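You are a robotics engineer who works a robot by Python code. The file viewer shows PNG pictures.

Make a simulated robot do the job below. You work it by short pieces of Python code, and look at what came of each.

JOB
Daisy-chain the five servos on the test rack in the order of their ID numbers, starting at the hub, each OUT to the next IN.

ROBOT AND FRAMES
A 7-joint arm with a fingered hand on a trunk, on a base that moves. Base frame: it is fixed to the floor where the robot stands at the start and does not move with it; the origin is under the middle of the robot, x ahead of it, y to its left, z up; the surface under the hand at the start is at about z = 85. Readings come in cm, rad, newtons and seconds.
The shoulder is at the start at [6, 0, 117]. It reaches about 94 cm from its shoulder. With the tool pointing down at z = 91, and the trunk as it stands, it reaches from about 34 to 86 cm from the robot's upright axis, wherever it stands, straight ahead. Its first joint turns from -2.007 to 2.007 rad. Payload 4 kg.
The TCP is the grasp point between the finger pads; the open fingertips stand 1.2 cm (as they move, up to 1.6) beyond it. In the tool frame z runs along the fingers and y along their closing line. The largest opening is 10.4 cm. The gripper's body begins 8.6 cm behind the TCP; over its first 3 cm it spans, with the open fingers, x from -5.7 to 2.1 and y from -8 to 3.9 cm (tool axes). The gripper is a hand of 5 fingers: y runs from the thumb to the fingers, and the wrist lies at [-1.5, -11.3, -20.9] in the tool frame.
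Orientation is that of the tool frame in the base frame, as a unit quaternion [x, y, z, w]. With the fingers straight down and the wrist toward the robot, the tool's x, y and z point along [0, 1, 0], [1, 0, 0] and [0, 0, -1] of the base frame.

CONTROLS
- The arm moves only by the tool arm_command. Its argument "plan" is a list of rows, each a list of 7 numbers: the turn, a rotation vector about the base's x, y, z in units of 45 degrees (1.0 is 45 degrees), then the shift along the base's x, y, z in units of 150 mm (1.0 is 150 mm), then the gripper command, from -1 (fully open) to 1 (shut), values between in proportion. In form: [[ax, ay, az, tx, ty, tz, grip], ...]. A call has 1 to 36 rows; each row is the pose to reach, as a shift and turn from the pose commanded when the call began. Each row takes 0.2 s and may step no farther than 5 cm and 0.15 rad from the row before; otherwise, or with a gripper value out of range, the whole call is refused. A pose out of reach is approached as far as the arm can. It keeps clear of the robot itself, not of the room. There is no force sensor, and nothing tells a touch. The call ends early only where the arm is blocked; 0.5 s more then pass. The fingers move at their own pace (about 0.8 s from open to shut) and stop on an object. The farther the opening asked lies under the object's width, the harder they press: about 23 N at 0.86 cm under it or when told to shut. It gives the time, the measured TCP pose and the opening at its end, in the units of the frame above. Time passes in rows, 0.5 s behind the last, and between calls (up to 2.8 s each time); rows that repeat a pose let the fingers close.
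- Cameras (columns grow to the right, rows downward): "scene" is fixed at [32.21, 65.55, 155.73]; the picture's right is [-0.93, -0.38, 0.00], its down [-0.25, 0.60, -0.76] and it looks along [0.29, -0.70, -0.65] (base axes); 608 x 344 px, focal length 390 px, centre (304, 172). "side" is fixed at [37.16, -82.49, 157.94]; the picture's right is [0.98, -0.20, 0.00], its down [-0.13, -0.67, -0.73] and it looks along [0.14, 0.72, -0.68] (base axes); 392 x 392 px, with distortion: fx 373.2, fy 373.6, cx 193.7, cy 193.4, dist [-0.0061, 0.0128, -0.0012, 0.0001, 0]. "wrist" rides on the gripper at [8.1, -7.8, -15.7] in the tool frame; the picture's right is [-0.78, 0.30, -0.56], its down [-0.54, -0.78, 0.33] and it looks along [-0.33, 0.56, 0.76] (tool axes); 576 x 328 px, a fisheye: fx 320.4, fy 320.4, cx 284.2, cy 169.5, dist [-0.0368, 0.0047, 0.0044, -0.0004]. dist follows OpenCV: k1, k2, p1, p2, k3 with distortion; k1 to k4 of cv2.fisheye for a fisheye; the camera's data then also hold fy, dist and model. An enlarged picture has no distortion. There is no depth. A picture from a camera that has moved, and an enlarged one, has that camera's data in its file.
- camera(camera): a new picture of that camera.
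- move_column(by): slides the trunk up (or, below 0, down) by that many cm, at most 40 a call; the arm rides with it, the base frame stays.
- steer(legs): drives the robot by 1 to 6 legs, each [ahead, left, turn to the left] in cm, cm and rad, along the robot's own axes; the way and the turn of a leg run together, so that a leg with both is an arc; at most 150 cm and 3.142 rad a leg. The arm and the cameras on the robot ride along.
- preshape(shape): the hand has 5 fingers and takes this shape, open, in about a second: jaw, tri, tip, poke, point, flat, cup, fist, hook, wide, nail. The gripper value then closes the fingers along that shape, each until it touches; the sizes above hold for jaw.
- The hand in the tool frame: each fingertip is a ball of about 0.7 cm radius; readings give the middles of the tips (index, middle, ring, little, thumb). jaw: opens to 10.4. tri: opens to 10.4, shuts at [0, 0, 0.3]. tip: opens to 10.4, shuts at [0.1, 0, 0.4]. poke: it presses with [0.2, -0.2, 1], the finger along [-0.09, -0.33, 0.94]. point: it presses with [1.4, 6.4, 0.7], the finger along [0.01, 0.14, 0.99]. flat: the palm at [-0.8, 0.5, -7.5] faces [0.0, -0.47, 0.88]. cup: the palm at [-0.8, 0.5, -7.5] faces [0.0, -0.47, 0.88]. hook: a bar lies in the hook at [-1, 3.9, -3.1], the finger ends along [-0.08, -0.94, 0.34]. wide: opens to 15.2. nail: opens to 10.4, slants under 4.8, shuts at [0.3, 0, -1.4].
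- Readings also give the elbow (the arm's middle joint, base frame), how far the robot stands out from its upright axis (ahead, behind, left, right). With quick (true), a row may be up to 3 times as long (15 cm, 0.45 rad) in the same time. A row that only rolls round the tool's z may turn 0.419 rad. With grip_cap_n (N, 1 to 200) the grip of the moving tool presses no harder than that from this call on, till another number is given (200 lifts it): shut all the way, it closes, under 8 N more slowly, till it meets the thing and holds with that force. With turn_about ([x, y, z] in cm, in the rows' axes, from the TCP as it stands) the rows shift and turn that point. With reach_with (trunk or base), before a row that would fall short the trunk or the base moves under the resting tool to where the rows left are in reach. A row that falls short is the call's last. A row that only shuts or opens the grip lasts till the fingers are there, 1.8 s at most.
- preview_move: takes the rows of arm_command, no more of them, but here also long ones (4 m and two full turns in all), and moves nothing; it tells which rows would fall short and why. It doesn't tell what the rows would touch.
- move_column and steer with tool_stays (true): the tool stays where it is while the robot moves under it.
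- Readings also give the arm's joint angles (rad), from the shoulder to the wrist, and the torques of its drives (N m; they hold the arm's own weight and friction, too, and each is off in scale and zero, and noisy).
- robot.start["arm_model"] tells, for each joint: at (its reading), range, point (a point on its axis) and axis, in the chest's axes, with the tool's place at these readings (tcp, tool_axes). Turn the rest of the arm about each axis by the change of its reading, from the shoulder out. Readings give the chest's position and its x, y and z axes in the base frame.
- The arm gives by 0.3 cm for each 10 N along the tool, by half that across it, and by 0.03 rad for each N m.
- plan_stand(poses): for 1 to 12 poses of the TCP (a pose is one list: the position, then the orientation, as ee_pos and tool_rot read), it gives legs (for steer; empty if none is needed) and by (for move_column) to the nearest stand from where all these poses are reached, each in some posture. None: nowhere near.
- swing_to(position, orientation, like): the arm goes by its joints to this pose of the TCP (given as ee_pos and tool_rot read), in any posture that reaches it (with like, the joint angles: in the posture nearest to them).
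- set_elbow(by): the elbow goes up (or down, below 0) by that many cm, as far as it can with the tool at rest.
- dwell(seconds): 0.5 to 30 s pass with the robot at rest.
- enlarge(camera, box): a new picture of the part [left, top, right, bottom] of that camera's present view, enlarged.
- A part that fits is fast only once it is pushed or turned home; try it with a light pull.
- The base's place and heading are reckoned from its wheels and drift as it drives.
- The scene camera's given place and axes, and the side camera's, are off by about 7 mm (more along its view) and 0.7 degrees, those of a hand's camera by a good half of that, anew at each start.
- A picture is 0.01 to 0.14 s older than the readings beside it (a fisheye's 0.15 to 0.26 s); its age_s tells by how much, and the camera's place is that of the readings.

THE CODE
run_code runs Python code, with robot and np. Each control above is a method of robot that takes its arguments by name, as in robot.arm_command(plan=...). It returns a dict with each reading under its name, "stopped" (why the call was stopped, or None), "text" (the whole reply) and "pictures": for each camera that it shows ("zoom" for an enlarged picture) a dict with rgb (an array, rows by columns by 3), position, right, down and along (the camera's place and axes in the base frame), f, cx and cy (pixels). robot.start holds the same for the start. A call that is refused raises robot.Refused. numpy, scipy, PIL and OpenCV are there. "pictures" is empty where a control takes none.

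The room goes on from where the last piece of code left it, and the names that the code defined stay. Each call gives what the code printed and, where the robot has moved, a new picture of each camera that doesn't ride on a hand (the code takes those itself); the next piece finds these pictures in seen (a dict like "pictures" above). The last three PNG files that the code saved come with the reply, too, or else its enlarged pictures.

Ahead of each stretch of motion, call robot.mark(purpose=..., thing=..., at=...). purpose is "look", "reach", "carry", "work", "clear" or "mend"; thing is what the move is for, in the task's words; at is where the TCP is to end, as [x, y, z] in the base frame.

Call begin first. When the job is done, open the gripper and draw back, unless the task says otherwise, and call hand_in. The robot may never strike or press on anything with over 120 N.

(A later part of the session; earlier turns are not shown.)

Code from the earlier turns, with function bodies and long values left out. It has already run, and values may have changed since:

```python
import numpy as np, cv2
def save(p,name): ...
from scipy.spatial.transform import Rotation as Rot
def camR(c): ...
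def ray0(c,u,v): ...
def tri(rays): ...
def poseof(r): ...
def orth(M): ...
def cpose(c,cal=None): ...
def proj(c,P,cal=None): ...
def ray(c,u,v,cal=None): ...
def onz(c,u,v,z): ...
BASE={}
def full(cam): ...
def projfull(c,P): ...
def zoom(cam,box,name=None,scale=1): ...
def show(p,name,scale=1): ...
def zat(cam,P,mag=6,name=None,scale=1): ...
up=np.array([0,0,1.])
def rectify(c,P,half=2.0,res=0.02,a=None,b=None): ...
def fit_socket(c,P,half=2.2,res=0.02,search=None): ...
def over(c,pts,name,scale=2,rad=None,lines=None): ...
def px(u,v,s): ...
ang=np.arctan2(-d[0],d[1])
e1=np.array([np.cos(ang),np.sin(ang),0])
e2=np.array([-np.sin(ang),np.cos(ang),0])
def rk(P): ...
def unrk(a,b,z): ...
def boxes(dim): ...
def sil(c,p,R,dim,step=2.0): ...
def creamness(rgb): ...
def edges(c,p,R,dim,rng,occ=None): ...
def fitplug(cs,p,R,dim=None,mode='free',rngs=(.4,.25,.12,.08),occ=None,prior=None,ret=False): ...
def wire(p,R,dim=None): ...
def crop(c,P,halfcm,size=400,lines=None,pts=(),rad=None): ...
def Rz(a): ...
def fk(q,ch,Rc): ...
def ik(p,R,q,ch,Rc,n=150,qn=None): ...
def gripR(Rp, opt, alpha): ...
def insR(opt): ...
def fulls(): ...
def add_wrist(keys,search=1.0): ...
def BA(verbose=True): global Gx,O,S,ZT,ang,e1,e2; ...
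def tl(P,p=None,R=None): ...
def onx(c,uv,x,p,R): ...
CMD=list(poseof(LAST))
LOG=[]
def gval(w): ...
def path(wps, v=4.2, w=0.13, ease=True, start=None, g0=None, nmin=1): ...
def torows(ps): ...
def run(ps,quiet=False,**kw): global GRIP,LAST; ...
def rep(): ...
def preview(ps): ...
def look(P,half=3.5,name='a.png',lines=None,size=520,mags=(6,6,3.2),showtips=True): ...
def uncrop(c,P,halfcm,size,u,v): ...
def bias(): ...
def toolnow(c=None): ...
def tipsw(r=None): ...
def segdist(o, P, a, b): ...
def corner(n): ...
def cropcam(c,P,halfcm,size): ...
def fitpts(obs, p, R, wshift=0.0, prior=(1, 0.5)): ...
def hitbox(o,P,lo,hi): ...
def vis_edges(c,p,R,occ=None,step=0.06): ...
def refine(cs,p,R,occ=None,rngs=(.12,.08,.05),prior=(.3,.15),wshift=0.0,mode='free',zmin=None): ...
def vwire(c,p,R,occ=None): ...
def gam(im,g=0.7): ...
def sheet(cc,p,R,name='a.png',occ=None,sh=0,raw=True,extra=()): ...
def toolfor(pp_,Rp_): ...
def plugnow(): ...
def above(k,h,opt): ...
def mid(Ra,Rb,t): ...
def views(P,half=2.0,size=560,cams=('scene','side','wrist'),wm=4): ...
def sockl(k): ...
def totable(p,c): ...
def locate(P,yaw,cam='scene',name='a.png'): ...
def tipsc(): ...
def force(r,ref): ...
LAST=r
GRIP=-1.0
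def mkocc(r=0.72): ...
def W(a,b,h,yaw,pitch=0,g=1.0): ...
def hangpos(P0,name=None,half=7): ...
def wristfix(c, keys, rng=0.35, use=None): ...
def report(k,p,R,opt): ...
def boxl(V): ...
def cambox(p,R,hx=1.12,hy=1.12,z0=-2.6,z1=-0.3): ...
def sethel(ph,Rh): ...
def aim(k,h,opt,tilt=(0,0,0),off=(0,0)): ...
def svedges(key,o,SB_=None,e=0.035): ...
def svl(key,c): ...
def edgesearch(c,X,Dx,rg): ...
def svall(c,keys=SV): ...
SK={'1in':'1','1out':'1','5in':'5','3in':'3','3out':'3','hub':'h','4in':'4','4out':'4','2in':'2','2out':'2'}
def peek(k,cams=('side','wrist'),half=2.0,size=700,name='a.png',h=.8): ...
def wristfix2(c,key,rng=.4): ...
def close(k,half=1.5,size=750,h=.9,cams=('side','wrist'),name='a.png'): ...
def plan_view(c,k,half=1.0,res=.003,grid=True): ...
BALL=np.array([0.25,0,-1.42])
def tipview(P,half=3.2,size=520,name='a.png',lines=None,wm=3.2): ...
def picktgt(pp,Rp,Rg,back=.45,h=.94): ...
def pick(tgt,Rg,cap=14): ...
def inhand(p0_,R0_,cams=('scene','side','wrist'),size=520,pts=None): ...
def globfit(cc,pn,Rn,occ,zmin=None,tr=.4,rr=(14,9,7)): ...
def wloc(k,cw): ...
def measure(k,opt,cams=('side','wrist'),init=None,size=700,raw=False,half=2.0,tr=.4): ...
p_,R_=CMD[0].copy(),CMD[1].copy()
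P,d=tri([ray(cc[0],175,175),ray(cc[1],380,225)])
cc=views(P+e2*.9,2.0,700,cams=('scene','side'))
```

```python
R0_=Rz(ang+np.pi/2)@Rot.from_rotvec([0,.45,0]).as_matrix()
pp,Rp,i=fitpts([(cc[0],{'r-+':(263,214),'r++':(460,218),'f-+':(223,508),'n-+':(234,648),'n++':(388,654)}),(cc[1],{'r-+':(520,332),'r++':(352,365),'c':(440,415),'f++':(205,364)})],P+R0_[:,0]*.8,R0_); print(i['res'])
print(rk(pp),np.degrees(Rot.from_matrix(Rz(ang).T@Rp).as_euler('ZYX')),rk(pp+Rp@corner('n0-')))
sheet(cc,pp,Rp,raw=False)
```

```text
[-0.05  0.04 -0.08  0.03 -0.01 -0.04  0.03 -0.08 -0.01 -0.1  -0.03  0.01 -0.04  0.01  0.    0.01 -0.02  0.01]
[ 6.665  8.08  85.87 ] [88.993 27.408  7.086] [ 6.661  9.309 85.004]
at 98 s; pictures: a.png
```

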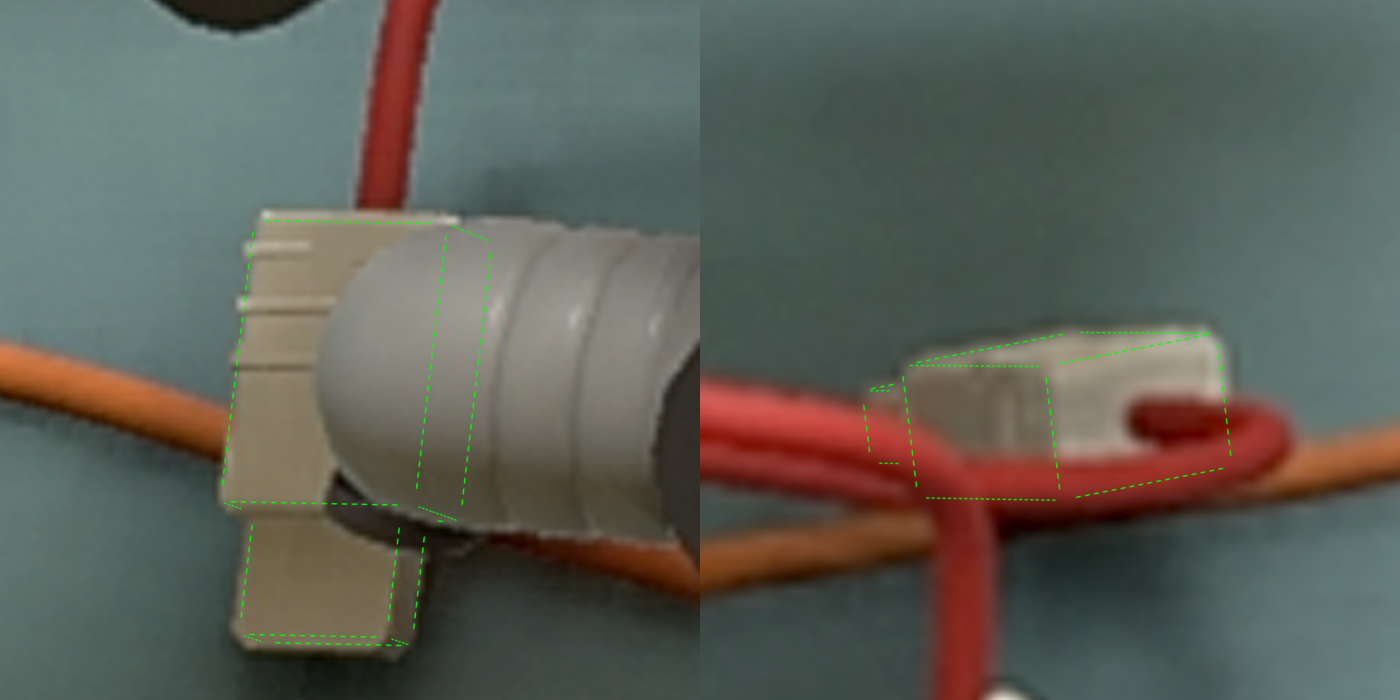

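```python
import time, inspect
import types
fulls()
```

```text
at 98 s; pictures: none, as the robot has not moved
```

```python
a=BASE['scene']['rgb']; b=BASE['side']['rgb']; c=BASE['wrist']['rgb']
show(a,'s1.png',2); show(b,'s2.png',2.5); show(c,'s3.png',2)
```

```text
at 98 s; pictures: s1.png, s2.png, s3.png
```

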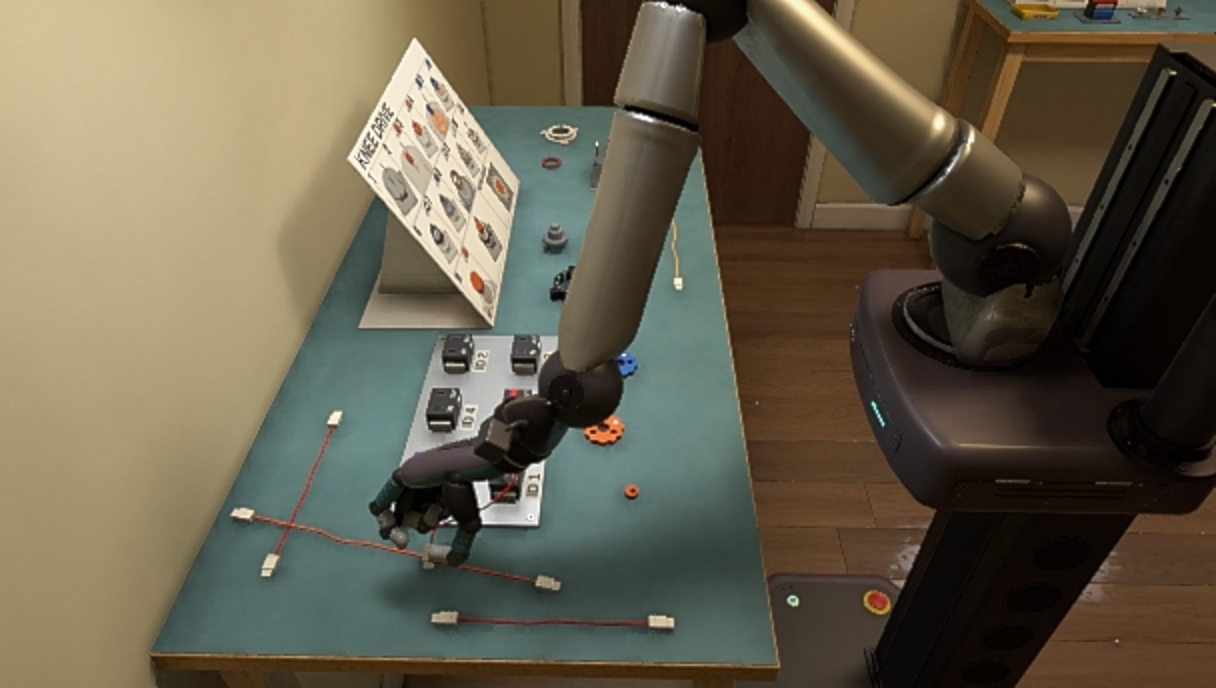

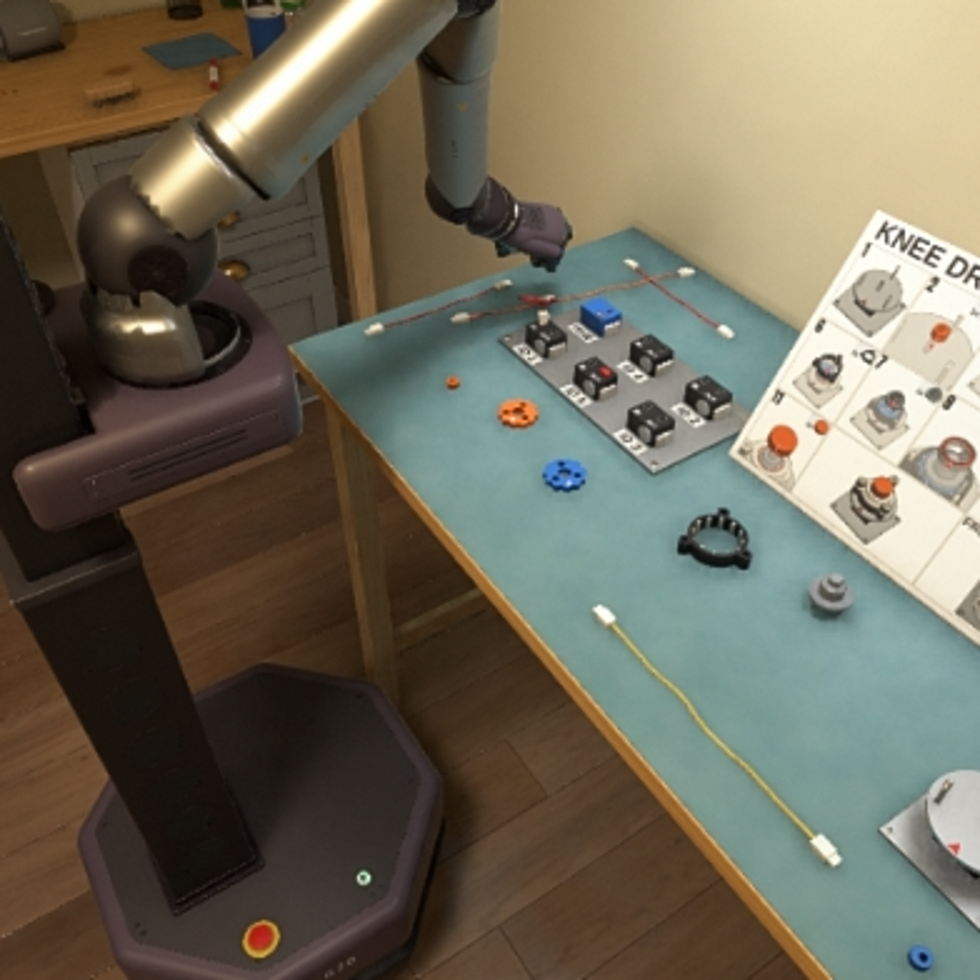

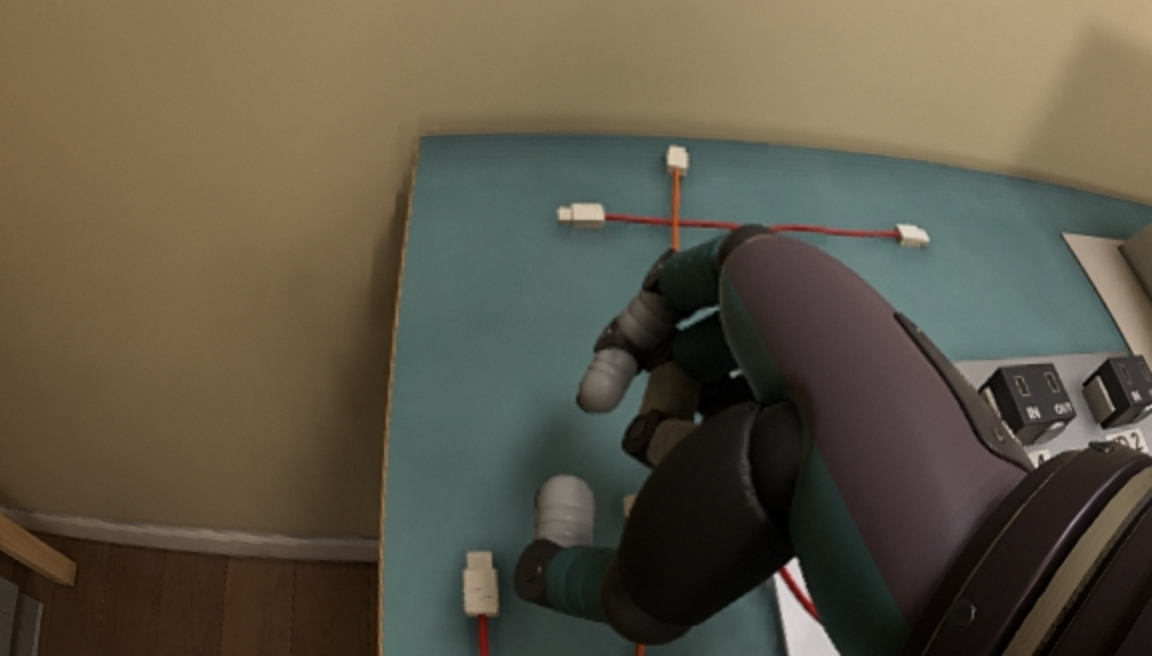

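```python
cc=views(pp,4.5,700,cams=('scene','side'))
show(np.hstack([over(dict(c,rgb=gam(c['rgb'])),(),None,1,None,wire(pp,Rp)) for c in cc]),'a.png')
cc=views(pp,2,700,cams=('scene','side'))
show(np.hstack([gam(c['rgb']) for c in cc]),'b.png')
print(LAST['text']); print(CMD, GRIP)
```

```text
clock: 97.8
ee_pos: [66.16, 31.8, 91.2]
tool_rot: [0.678, 0.681, 0.209, -0.183]
gripper_width: 2.2
shape: nail
fingertips: [[0.29, 1.89, -1.32], [-0.89, -0.41, -4.74], [-2.57, -0.68, -5.5], [-3.64, -0.84, -6.17], [0.32, -1.85, -1.51]]
joint angles: [0.185, 0.956, 0.571, 1.911, 0.466, -0.592, -0.003]
joint torques: [-0.02, -21.63, 4.76, -2.3, -0.56, -0.41, 0.01]
elbow: [51.13, 0.62, 136.93]
joints allow a turn about the tool's z of: [5.585, -1.047]
trunk travel left (down, up): [-75.0, 24.0]
robot x, y, heading: [17.21, -6.32, 0.364]
stands out: [64.8, 27.6, 27.6, 27.6]
chest position: [17.27, -6.51, 116.99]
chest axes: [[0.934, 0.3573, -0.0017], [-0.3573, 0.934, -0.0007], [0.0014, 0.0013, 1.0]]
[array([66.232, 31.777, 91.072]), array([[-0.011,  0.999,  0.035],
       [ 0.846, -0.01 ,  0.533],
       [ 0.533,  0.036, -0.845]])] 0.5576923076923077
at 98 s; pictures: a.png, b.png
```

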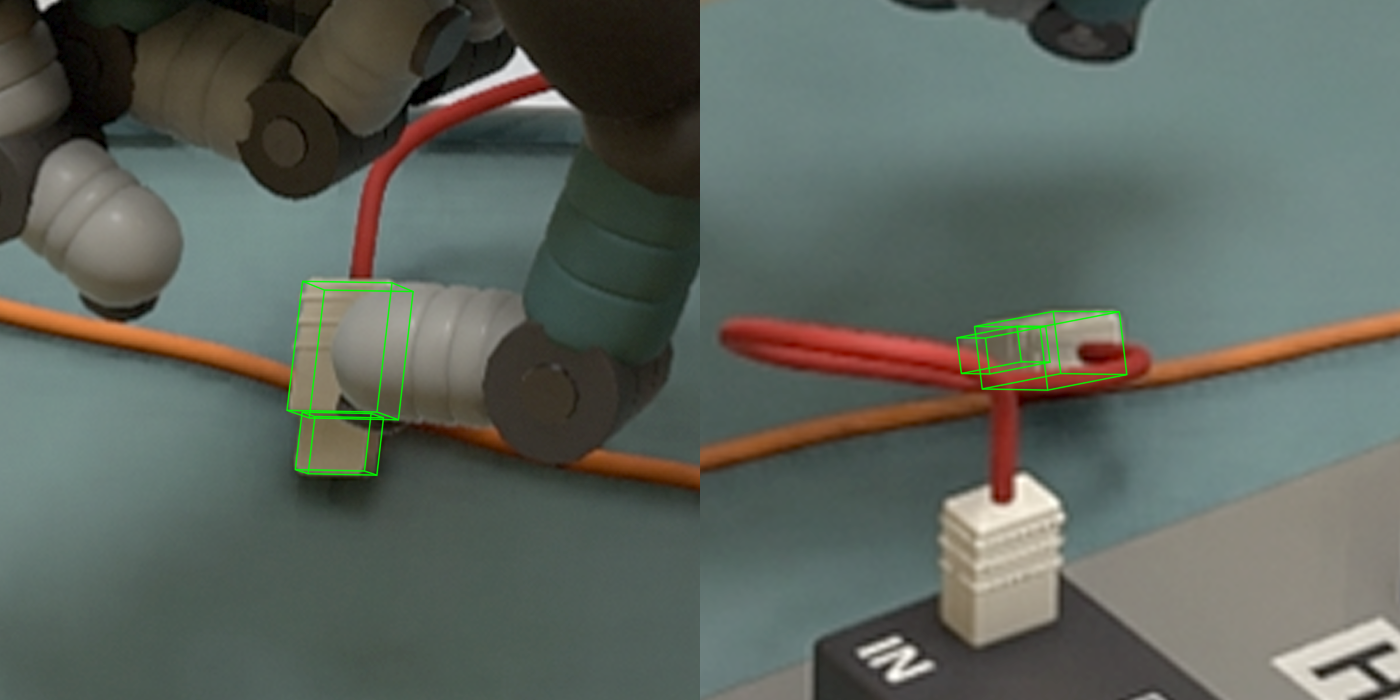

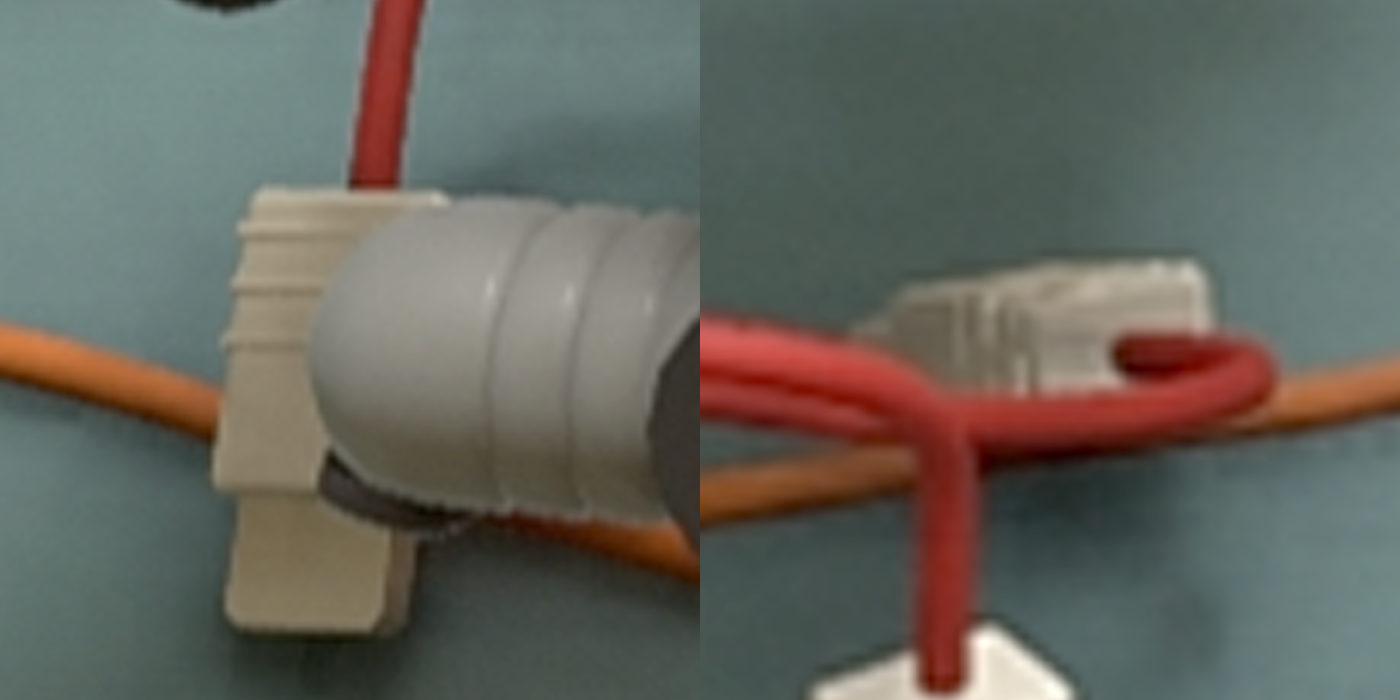

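```python
print('plug axes in rack', np.array([[v@e1,v@e2,v[2]] for v in Rp.T]))
Rlev=Rz(ang+np.radians(89))@Rot.from_rotvec([0,np.radians(27),0]).as_matrix()
Rm_=mid(Rlev,Rp,.5)
Rg=gripR(Rm_,'A',35)
bm=np.array([0.2,0.02,-1.43])
g=pp-0.42*Rp[:,0]+0.10*Rp[:,2]; tgt=g-Rg@bm
print(rk(g),rk(tgt), np.degrees(Rot.from_matrix(Rg@CMD[1].T).magnitude()))
print(BALL, SK.keys())
ps=path([(tgt+up*2.2+.5*e2,Rg,GRIP),(tgt+up*.6,Rg,GRIP),(tgt,Rg,GRIP)],v=2.0,w=.11)
print(len(ps)); preview(ps)
for p_,R_,g_ in ps: print(rk(p_+R_@bm))
```

```text
plug axes in rack [[ 0.016  0.888 -0.46 ]
 [-0.991  0.074  0.11 ]
 [ 0.131  0.455  0.881]]
[ 6.671  7.752 86.152] [ 6.572  7.752 84.711] 31.65783851241207
[ 0.25  0.   -1.42] dict_keys(['1in', '1out', '5in', '3in', '3out', 'hub', '4in', '4out', '2in', '2out'])
8
every row is in reach
fingertips at the last pose, as now bent (base frame): [[69.8, 28.4, 86.0], [68.3, 26.1, 89.3], [68.6, 24.4, 89.9], [68.9, 23.3, 90.5], [66.2, 27.1, 86.4]]
[ 6.272 11.258 92.347]
[ 6.375 10.541 91.998]
[ 6.466  9.888 91.356]
[ 6.546  9.292 90.486]
[ 6.615  8.746 89.454]
[ 6.671  8.234 88.317]
[ 6.671  7.766 86.962]
[ 6.671  7.752 86.152]
at 98 s; pictures: scene, side
```

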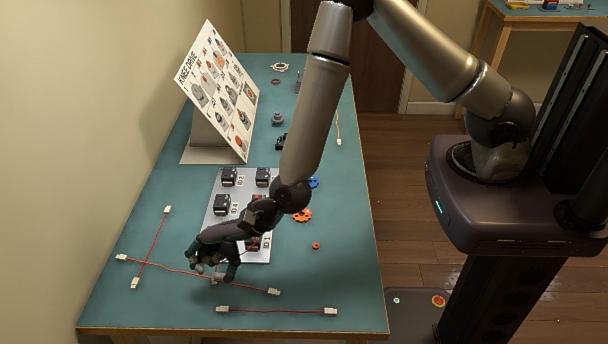

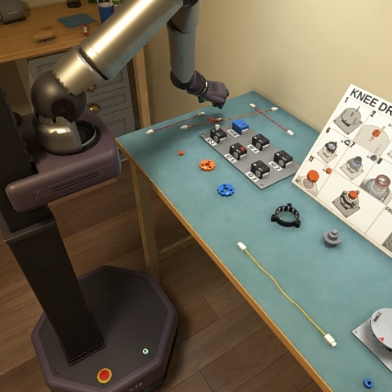

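```python
Rg=gripR(mid(Rlev,Rp,.2),'A',35)
g=pp-0.42*Rp[:,0]+0.10*Rp[:,2]; tgt=g-Rg@bm
robot.mark(purpose='reach',thing='free plug of the red cable in ID1 IN',at=[float(x) for x in tgt])
ps=path([(tgt+up*2.4+.3*e2,Rg,GRIP),(tgt+up*.9,Rg,GRIP),(tgt+up*.1,Rg,GRIP)],v=1.8,w=.11)
run(ps)
```

```text
t 99.8 tcp [ 6.527  7.832 84.91 ] err [-0.093  0.079  0.101] rot [ 0.24  0.3  -0.23] w 2.21 tips [0.29, 1.89, -1.32] [0.32, -1.85, -1.51] 
 q [-0.08, 0.962, 0.18, 1.738, 0.581, -0.23, -0.403] tau [0.2, -23.19, 2.03, -3.2, -0.31, -0.43, 0.08] elbow [-19.  -3. 137.]
["joints allow a turn about the tool's z of: [0.175, -3.491]"]
at 100 s; pictures: scene, side
```

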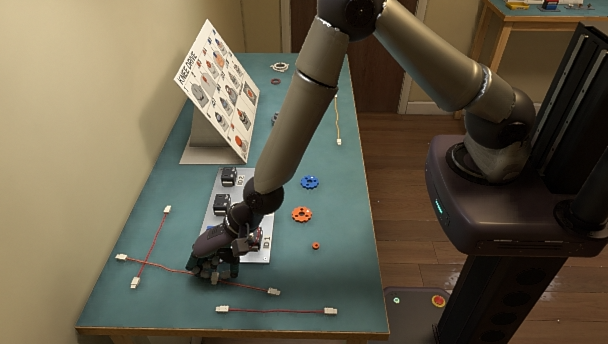

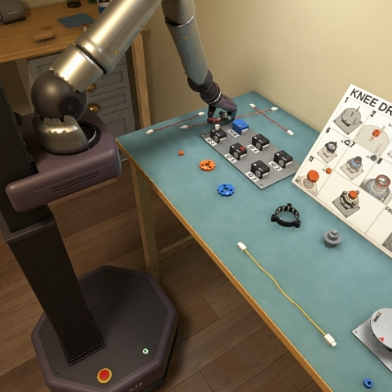

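```python
cc=tipview(pp,2.8,620,lines=wire(pp,Rp))
show(np.hstack([gam(c['rgb']) for c in cc]),'b.png')
```

```text
tips [[ 8.541  7.803 86.114]
 [ 4.808  7.914 86.389]]
at 100 s; pictures: a.png, b.png
```

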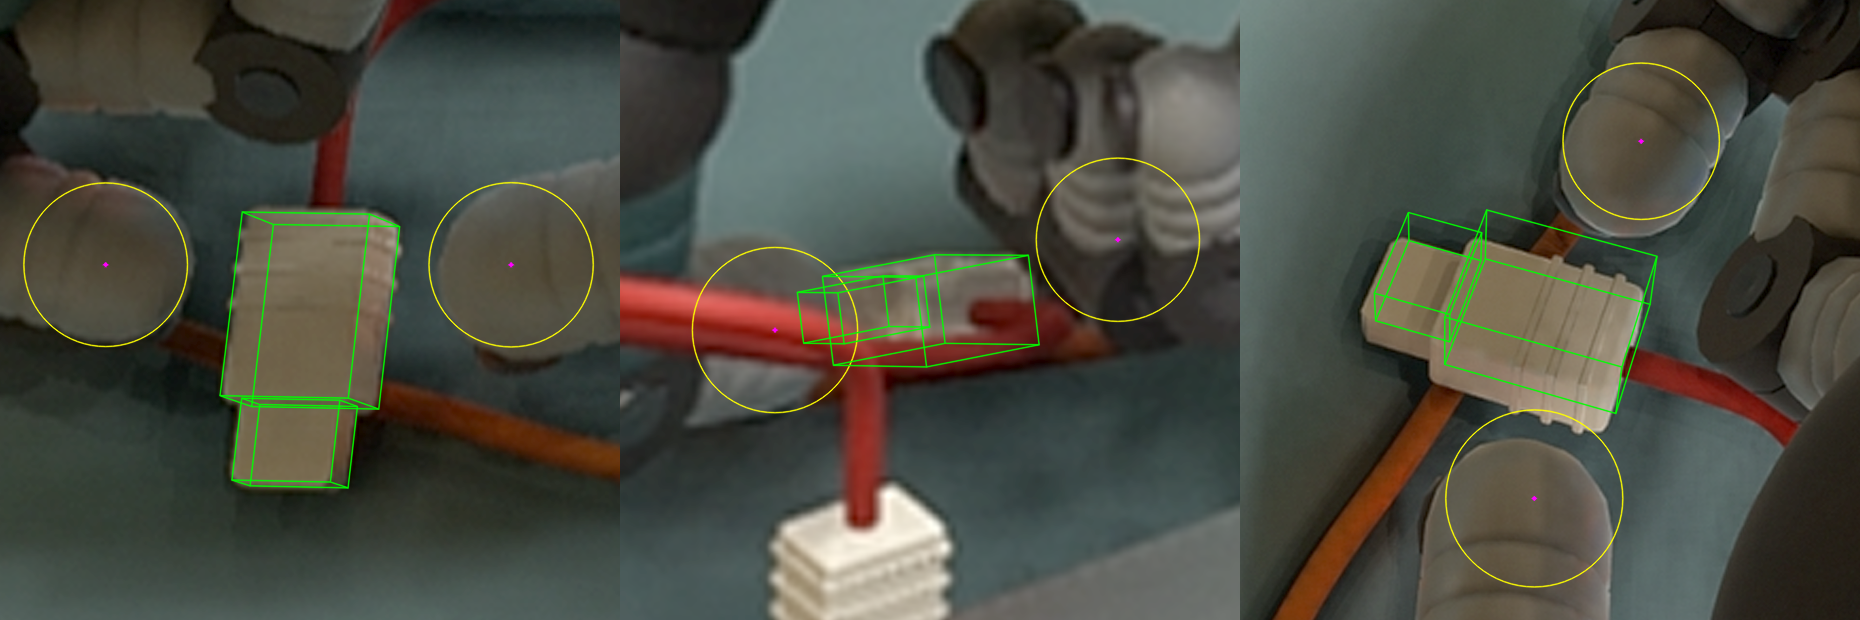

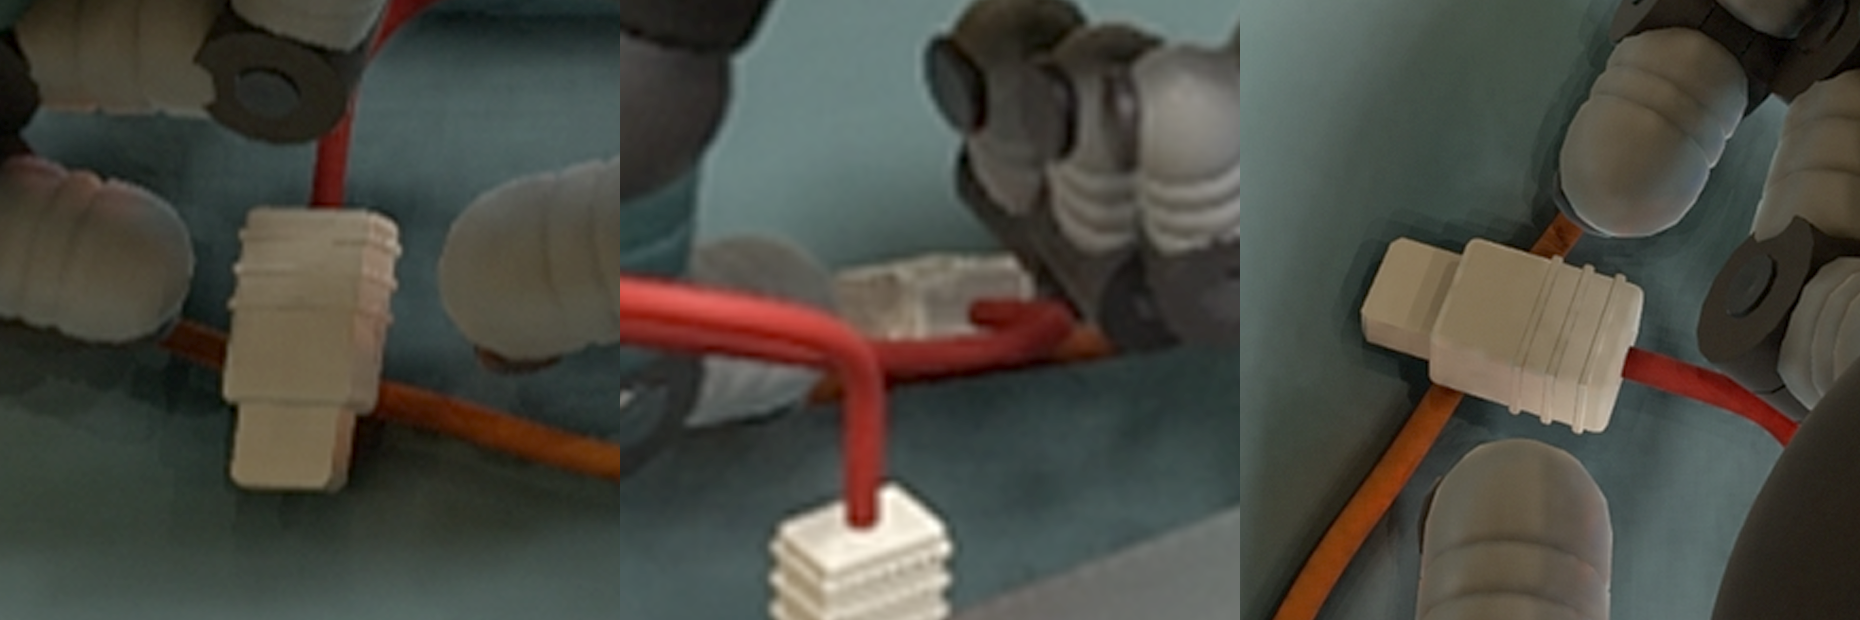

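```python
t2=CMD[0]-0.15*e2-0.13*up
run([(t2,Rg,GRIP),(t2,Rg,1.0),(t2+up*.2,Rg,1.0),(t2+up*.7,Rg,1.0),(t2+up*1.6,Rg,1.0)],grip_cap_n=14)
P0=pp+(CMD[0]-t2)
```

```text
t 102.3 tcp [ 6.595  7.676 86.36 ] err [-0.025  0.073  0.081] rot [ 0.17  0.2  -0.08] w 0.33 tips [0.59, 0.69, -1.47] [0.21, -1.23, -1.44] 
 q [-0.094, 0.922, 0.159, 1.754, 0.597, -0.202, -0.405] tau [-0.69, -23.45, 1.02, -3.34, -0.1, -0.29, 0.03] elbow [-20.  -3. 138.]
["joints allow a turn about the tool's z of: [0.175, -3.491]"]
at 102 s; pictures: scene, side
```

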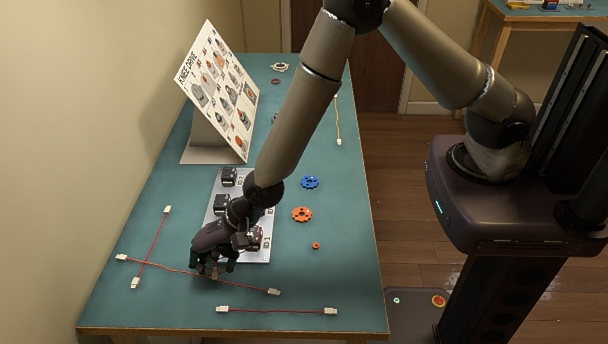

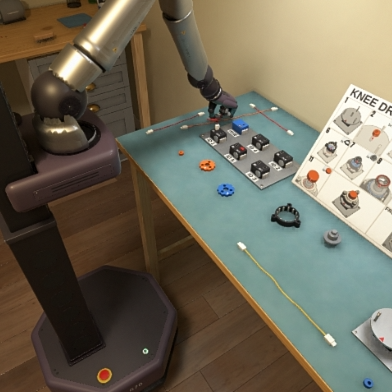

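```python
ph,Rh,cc=inhand(P0,mid(Rlev,Rp,.7),size=620)
show(np.hstack([gam(c['rgb']) for c in cc]),'b.png')
print('tips in plug frame',(tipsc()[[0,4]]-ph)@Rh)
```

```text
[ 6.323  8.237 87.705] [-9.537 -2.822  1.957] {'n': [79, 36, 142], 'med': 0.008, 'shift': array([-0.438,  0.228,  0.768])} in tool [ 0.815 -0.346 -1.319]
tips in plug frame [[-0.306 -1.021 -0.1  ]
 [-0.544  0.921 -0.128]]
at 102 s; pictures: a.png, b.png
```

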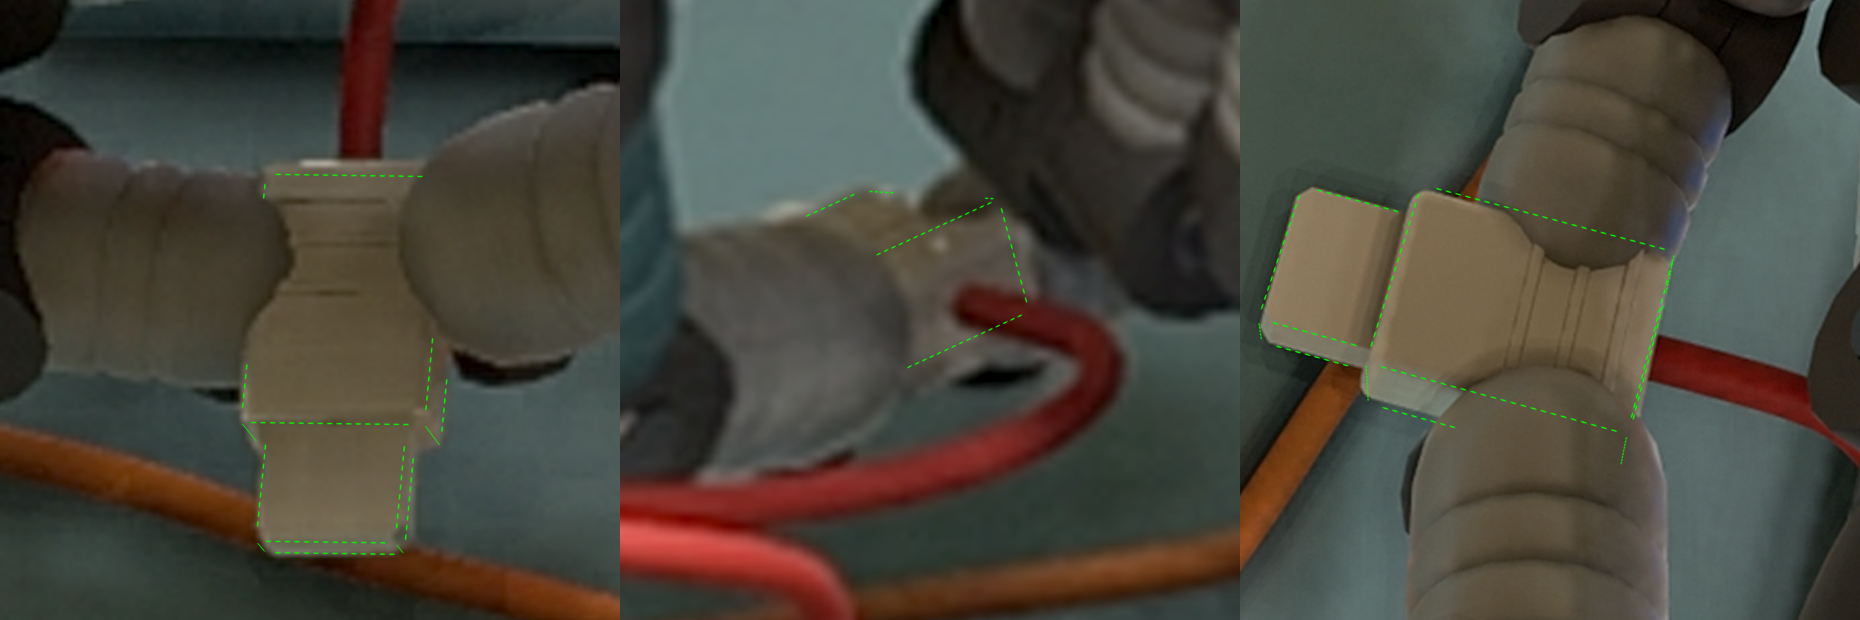

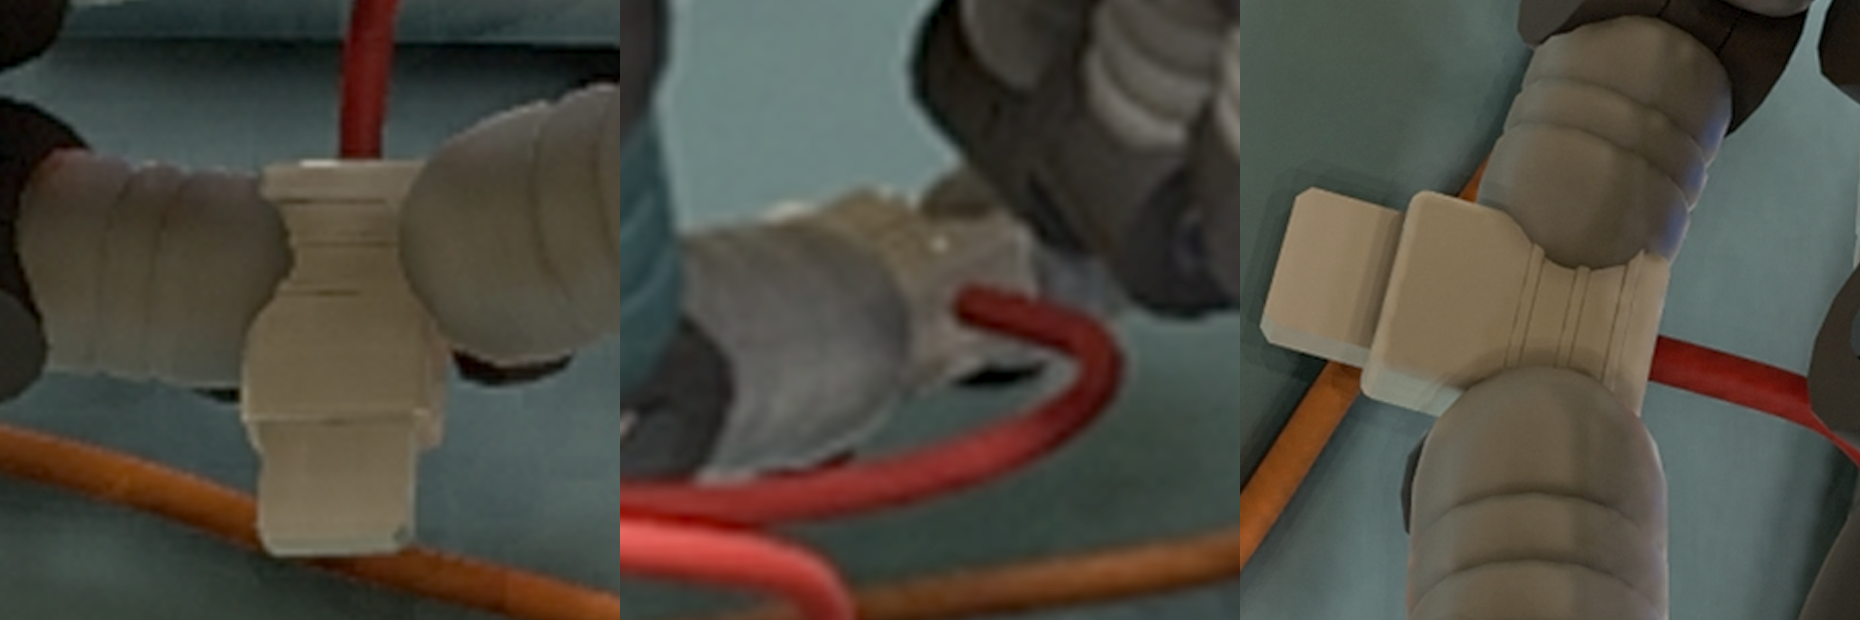

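```python
for r in LOG: print(r['clock'], r['gripper_width'], r['fingertips'][0], r['fingertips'][4], rk(r['ee_pos']).round(2))
```

```text
6.3 2.69 [0.29, 2.1, -1.45] [0.22, -2.08, -1.52] [17.31 -7.22 89.39]
8.8 2.53 [-0.05, 1.63, 0.45] [-0.03, -2.05, 0.29] [17.42 -5.99 87.64]
10.5 0.33 [-0.02, 1.28, 0.49] [-0.02, -1.11, 0.35] [17.46 -5.74 86.06]
12.0 0.35 [0.11, 0.95, 0.53] [0.0, -1.1, 0.28] [17.38 -5.78 90.38]
16.2 0.0 [0.22, 0.37, 0.38] [-0.32, -0.57, 0.29] [ 9.05 -3.4  91.47]
18.9 1.88 [0.0, 1.59, 0.35] [0.01, -1.82, 0.28] [17.08 13.44 87.13]
21.2 0.77 [-0.01, 1.0, 0.43] [0.22, -1.31, 0.34] [17.28 13.14 86.07]
23.3 0.01 [0.17, 0.39, 0.46] [-0.01, -0.7, 0.23] [17.23 13.05 89.33]
26.0 2.48 [0.33, 1.79, -1.5] [0.24, -1.95, -1.6] [17.06 13.65 85.65]
28.0 0.8 [0.24, 0.99, -1.4] [0.29, -1.34, -1.64] [17.36 13.64 84.53]
29.5 0.59 [0.44, 0.98, -1.24] [0.31, -1.31, -1.56] [17.29 13.76 85.11]
31.9 0.58 [0.44, 0.98, -1.24] [0.31, -1.31, -1.56] [17.35 13.63 87.02]
35.8 0.58 [0.44, 0.98, -1.24] [0.36, -1.39, -1.5] [-12.71   7.19 110.31]
44.4 0.54 [0.43, 0.77, -1.41] [0.29, -1.41, -1.36] [ 0.31 -0.7  91.4 ]
45.8 0.49 [0.53, 0.97, -1.29] [0.22, -1.3, -1.48] [ 0.22 -0.69 90.77]
46.8 0.49 [0.53, 0.97, -1.29] [0.19, -1.27, -1.54] [ 0.27 -0.64 89.98]
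48.2 0.54 [0.32, 0.93, -1.24] [0.36, -1.47, -1.55] [ 0.21 -0.72 89.4 ]
50.0 0.47 [0.47, 0.79, -1.25] [0.26, -1.25, -1.55] [ 0.41 -0.59 89.48]
50.9 0.3 [0.36, 0.83, -1.3] [0.33, -1.33, -1.39] [ 0.13 -0.7  89.72]
52.4 0.29 [0.36, 0.83, -1.3] [0.23, -1.28, -1.41] [ 0.37 -0.43 89.22]
53.0 0.26 [0.36, 0.83, -1.3] [0.23, -1.28, -1.41] [ 0.4  -0.52 89.11]
54.3 0.15 [0.29, 0.88, -1.18] [0.11, -1.29, -1.38] [ 0.39 -0.49 89.1 ]
55.9 1.79 [0.27, 1.6, -1.29] [0.19, -1.69, -1.44] [ 0.43 -0.52 89.2 ]
57.2 2.07 [0.29, 1.81, -1.35] [0.18, -1.81, -1.44] [ 0.02 -1.21 89.49]
59.4 0.71 [0.33, 1.0, -1.33] [0.11, -1.11, -1.58] [ 0.18 -1.25 89.27]
60.5 0.71 [0.29, 1.09, -1.32] [0.09, -1.05, -1.66] [ 0.02 -1.21 88.98]
61.1 0.72 [0.29, 1.09, -1.32] [0.09, -1.05, -1.66] [ 0.06 -1.36 88.78]
62.0 0.62 [0.35, 1.03, -1.26] [0.27, -1.18, -1.63] [ 0.1 -1.3 89.1]
65.5 2.5 [0.29, 2.02, -1.41] [0.26, -1.98, -1.5] [-6.93  5.89 98.03]
68.8 3.38 [0.14, 2.34, -1.35] [0.19, -2.56, -1.51] [-12.95  -1.41  86.11]
71.2 1.71 [0.29, 1.6, -1.32] [0.32, -1.96, -1.38] [-12.84  -1.26  84.79]
73.8 1.65 [0.29, 1.6, -1.32] [0.32, -1.96, -1.38] [-12.91   5.98  84.78]
78.0 2.38 [0.27, 1.87, -1.38] [0.2, -1.99, -1.49] [-12.88   5.67  88.16]
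80.3 2.38 [0.27, 1.87, -1.38] [0.2, -1.99, -1.49] [-11.89   8.16  85.69]
83.4 0.52 [0.27, 0.92, -1.32] [0.34, -1.43, -1.48] [-12.09   8.05  86.49]
87.2 0.4 [0.41, 0.85, -1.36] [0.24, -1.31, -1.39] [ 9.49 -3.18 90.4 ]
89.0 0.38 [0.32, 0.75, -1.21] [0.18, -1.32, -1.5] [ 9.36 -3.33 89.36]
90.2 0.25 [0.32, 0.75, -1.21] [0.28, -1.18, -1.56] [ 9.09 -3.27 89.63]
91.3 0.32 [0.32, 0.8, -1.3] [0.4, -1.19, -1.5] [ 9.43 -2.95 89.47]
92.8 0.3 [0.61, 0.69, -1.24] [0.32, -1.19, -1.45] [ 9.27 -3.03 89.26]
96.4 0.01 [0.48, 0.26, -1.42] [0.21, -0.7, -1.59] [ 6.43 12.32 86.18]
97.8 2.2 [0.29, 1.89, -1.32] [0.32, -1.85, -1.51] [ 6.39 12.31 91.2 ]
99.8 2.21 [0.29, 1.89, -1.32] [0.32, -1.85, -1.51] [ 6.53  7.83 84.91]
102.3 0.33 [0.59, 0.69, -1.47] [0.21, -1.23, -1.44] [ 6.59  7.68 86.36]
at 102 s; pictures: none, as the robot has not moved
```

```python
occ=mkocc(.8)
t0=time.time()
for sel in ([2],[0,1]):
    p_,R_,fv=globfit([cc[i] for i in sel],ph,Rlev,occ,None,.3,(12,12,12))
    print(sel,rk(p_),np.degrees(Rot.from_matrix(Rlev.T@R_).as_rotvec()),fv)
    sheet(cc,p_,R_,f'f{len(sel)}.png',occ=occ,raw=False)
print(time.time()-t0)
```

```text
[2] [ 6.255  8.446 87.905] [-6.901 -3.832  2.307] -0.41102059739073393
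[0, 1] [ 6.398  8.224 87.729] [ 0.932 -4.289  7.68 ] -0.8021867351751892
15.32541012763977
at 102 s; pictures: f1.png, f2.png
```

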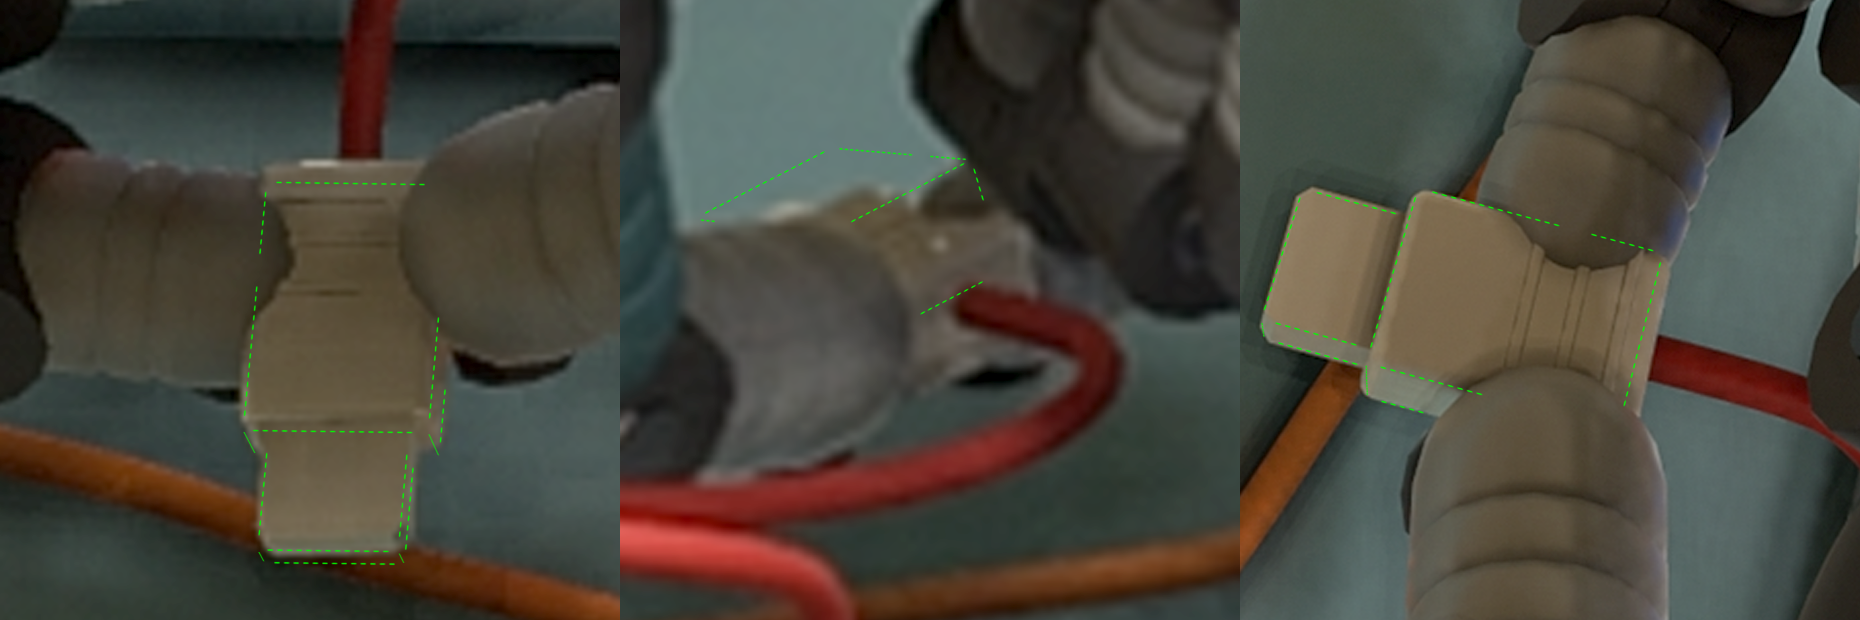

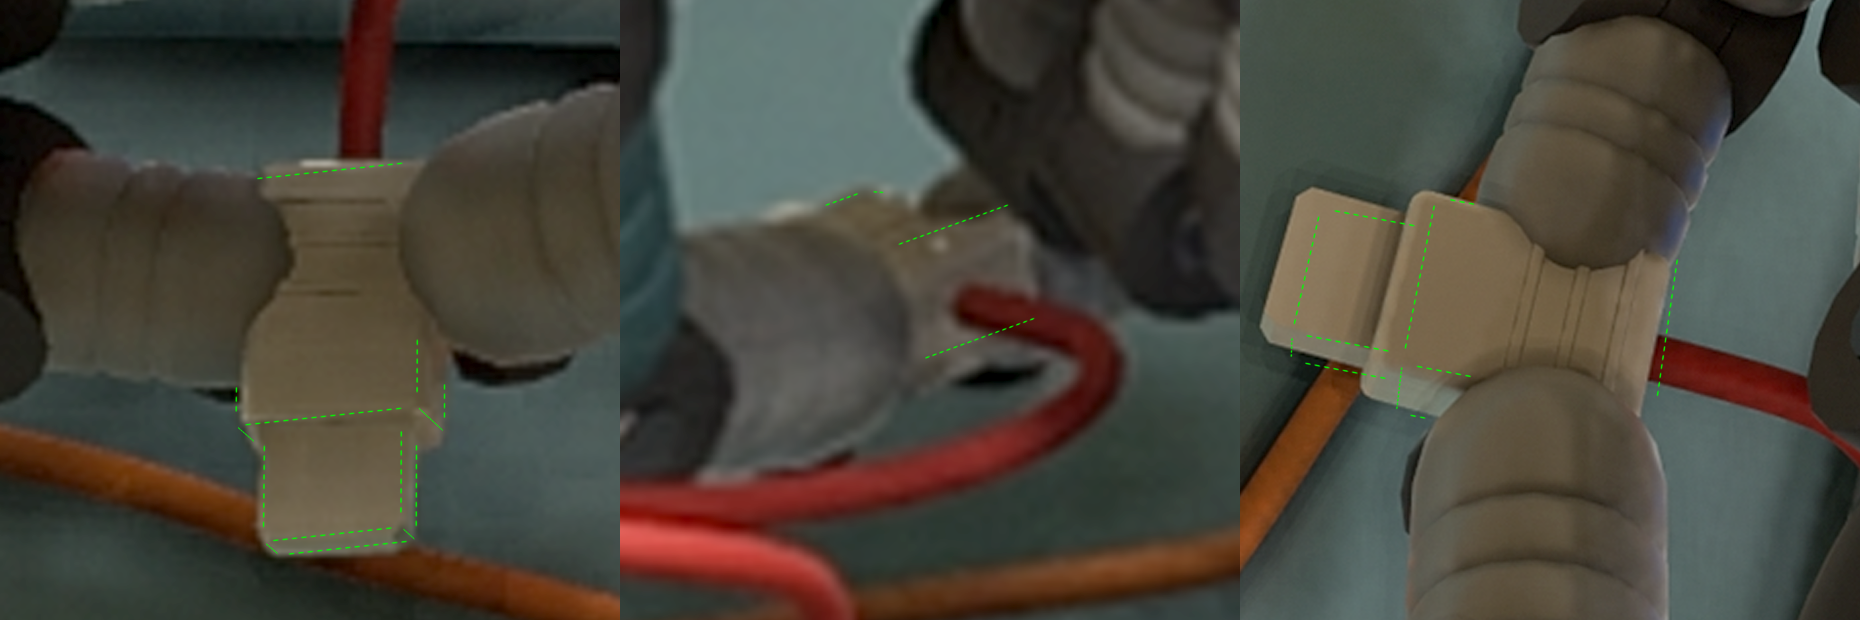

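```python
Rh=Rlev@Rot.from_rotvec(np.radians([-5.5,-3.5,2.2])).as_matrix(); sethel(unrk(6.33,8.23,87.68),Rh)
pA,RA=aim('hub',.55,'A',tilt=(12,5,0),off=(-.15,.1))
print(rk(pA),rk(cambox(pA,RA)).min(0),'beta',np.degrees(np.arccos(-RA[2,2])))
ps=path([W(6.8,6.8,5.2,89,38),W(8.2,1.5,7.6,90,62),(pA+up*1.2,RA,1.0),(pA,RA,1.0)],v=2.2,w=.11)
print(len(ps)); preview(ps)
robot.mark(purpose='carry',thing='red cable plug to the hub OUT socket',at=[float(x) for x in pA])
run(ps)
```

```text
[ 9.121 -4.338 90.355] [ 1.242 12.924 94.45 ] beta 47.21767820904663
11
every row is in reach
fingertips at the last pose, as now bent (base frame): [[75.1, 18.9, 90.9], [73.8, 20.8, 95.1], [73.9, 20.2, 96.7], [74.0, 19.8, 97.9], [73.3, 18.2, 91.4]]
t 104.9 tcp [ 9.026 -4.341 90.45 ] err [-0.096 -0.002  0.095] rot [-0.16 -0.21 -0.02] w 0.36 tips [0.59, 0.69, -1.47] [0.21, -1.23, -1.44] 
 q [-1.047, 1.525, -1.216, 1.487, 0.585, 0.51, 0.026] tau [-0.08, -22.18, -10.1, -0.38, -0.54, -0.31, 0.1] elbow [-29.  25. 118.]
["joints allow a turn about the tool's z of: [0.349, -2.443]"]
at 105 s; pictures: scene, side
```

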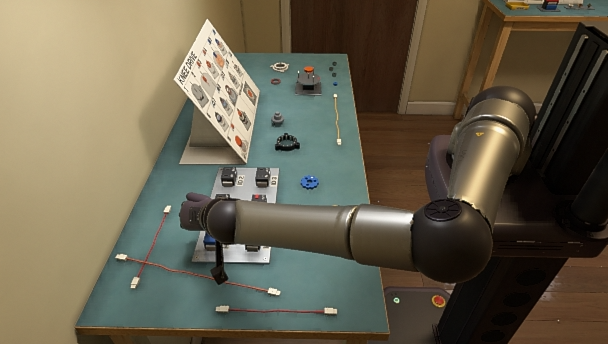

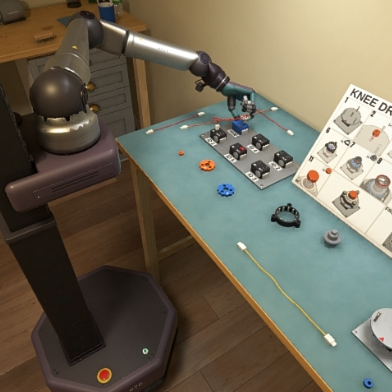

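```python
ph,Rh,cc=measure('hub','A',raw=True)
```

```text
wrist shift [-0.097  0.078 -0.249] far [0.12 0.07 0.06] score 0.78
wrist shift [ 0.011 -0.003  0.022] score 0.24
nose tip a,b,h [-0.159  0.195  0.847] rot about a,b,z [21.   6.4  1.6]
{'n': [83, 116], 'med': 0.005, 'shift': array([0., 0., 0.])} -0.838
nose tip a,b,h [-0.149  0.179  0.852] rot about a,b,z [20.4  6.4  1. ]
at 105 s; pictures: a.png
```

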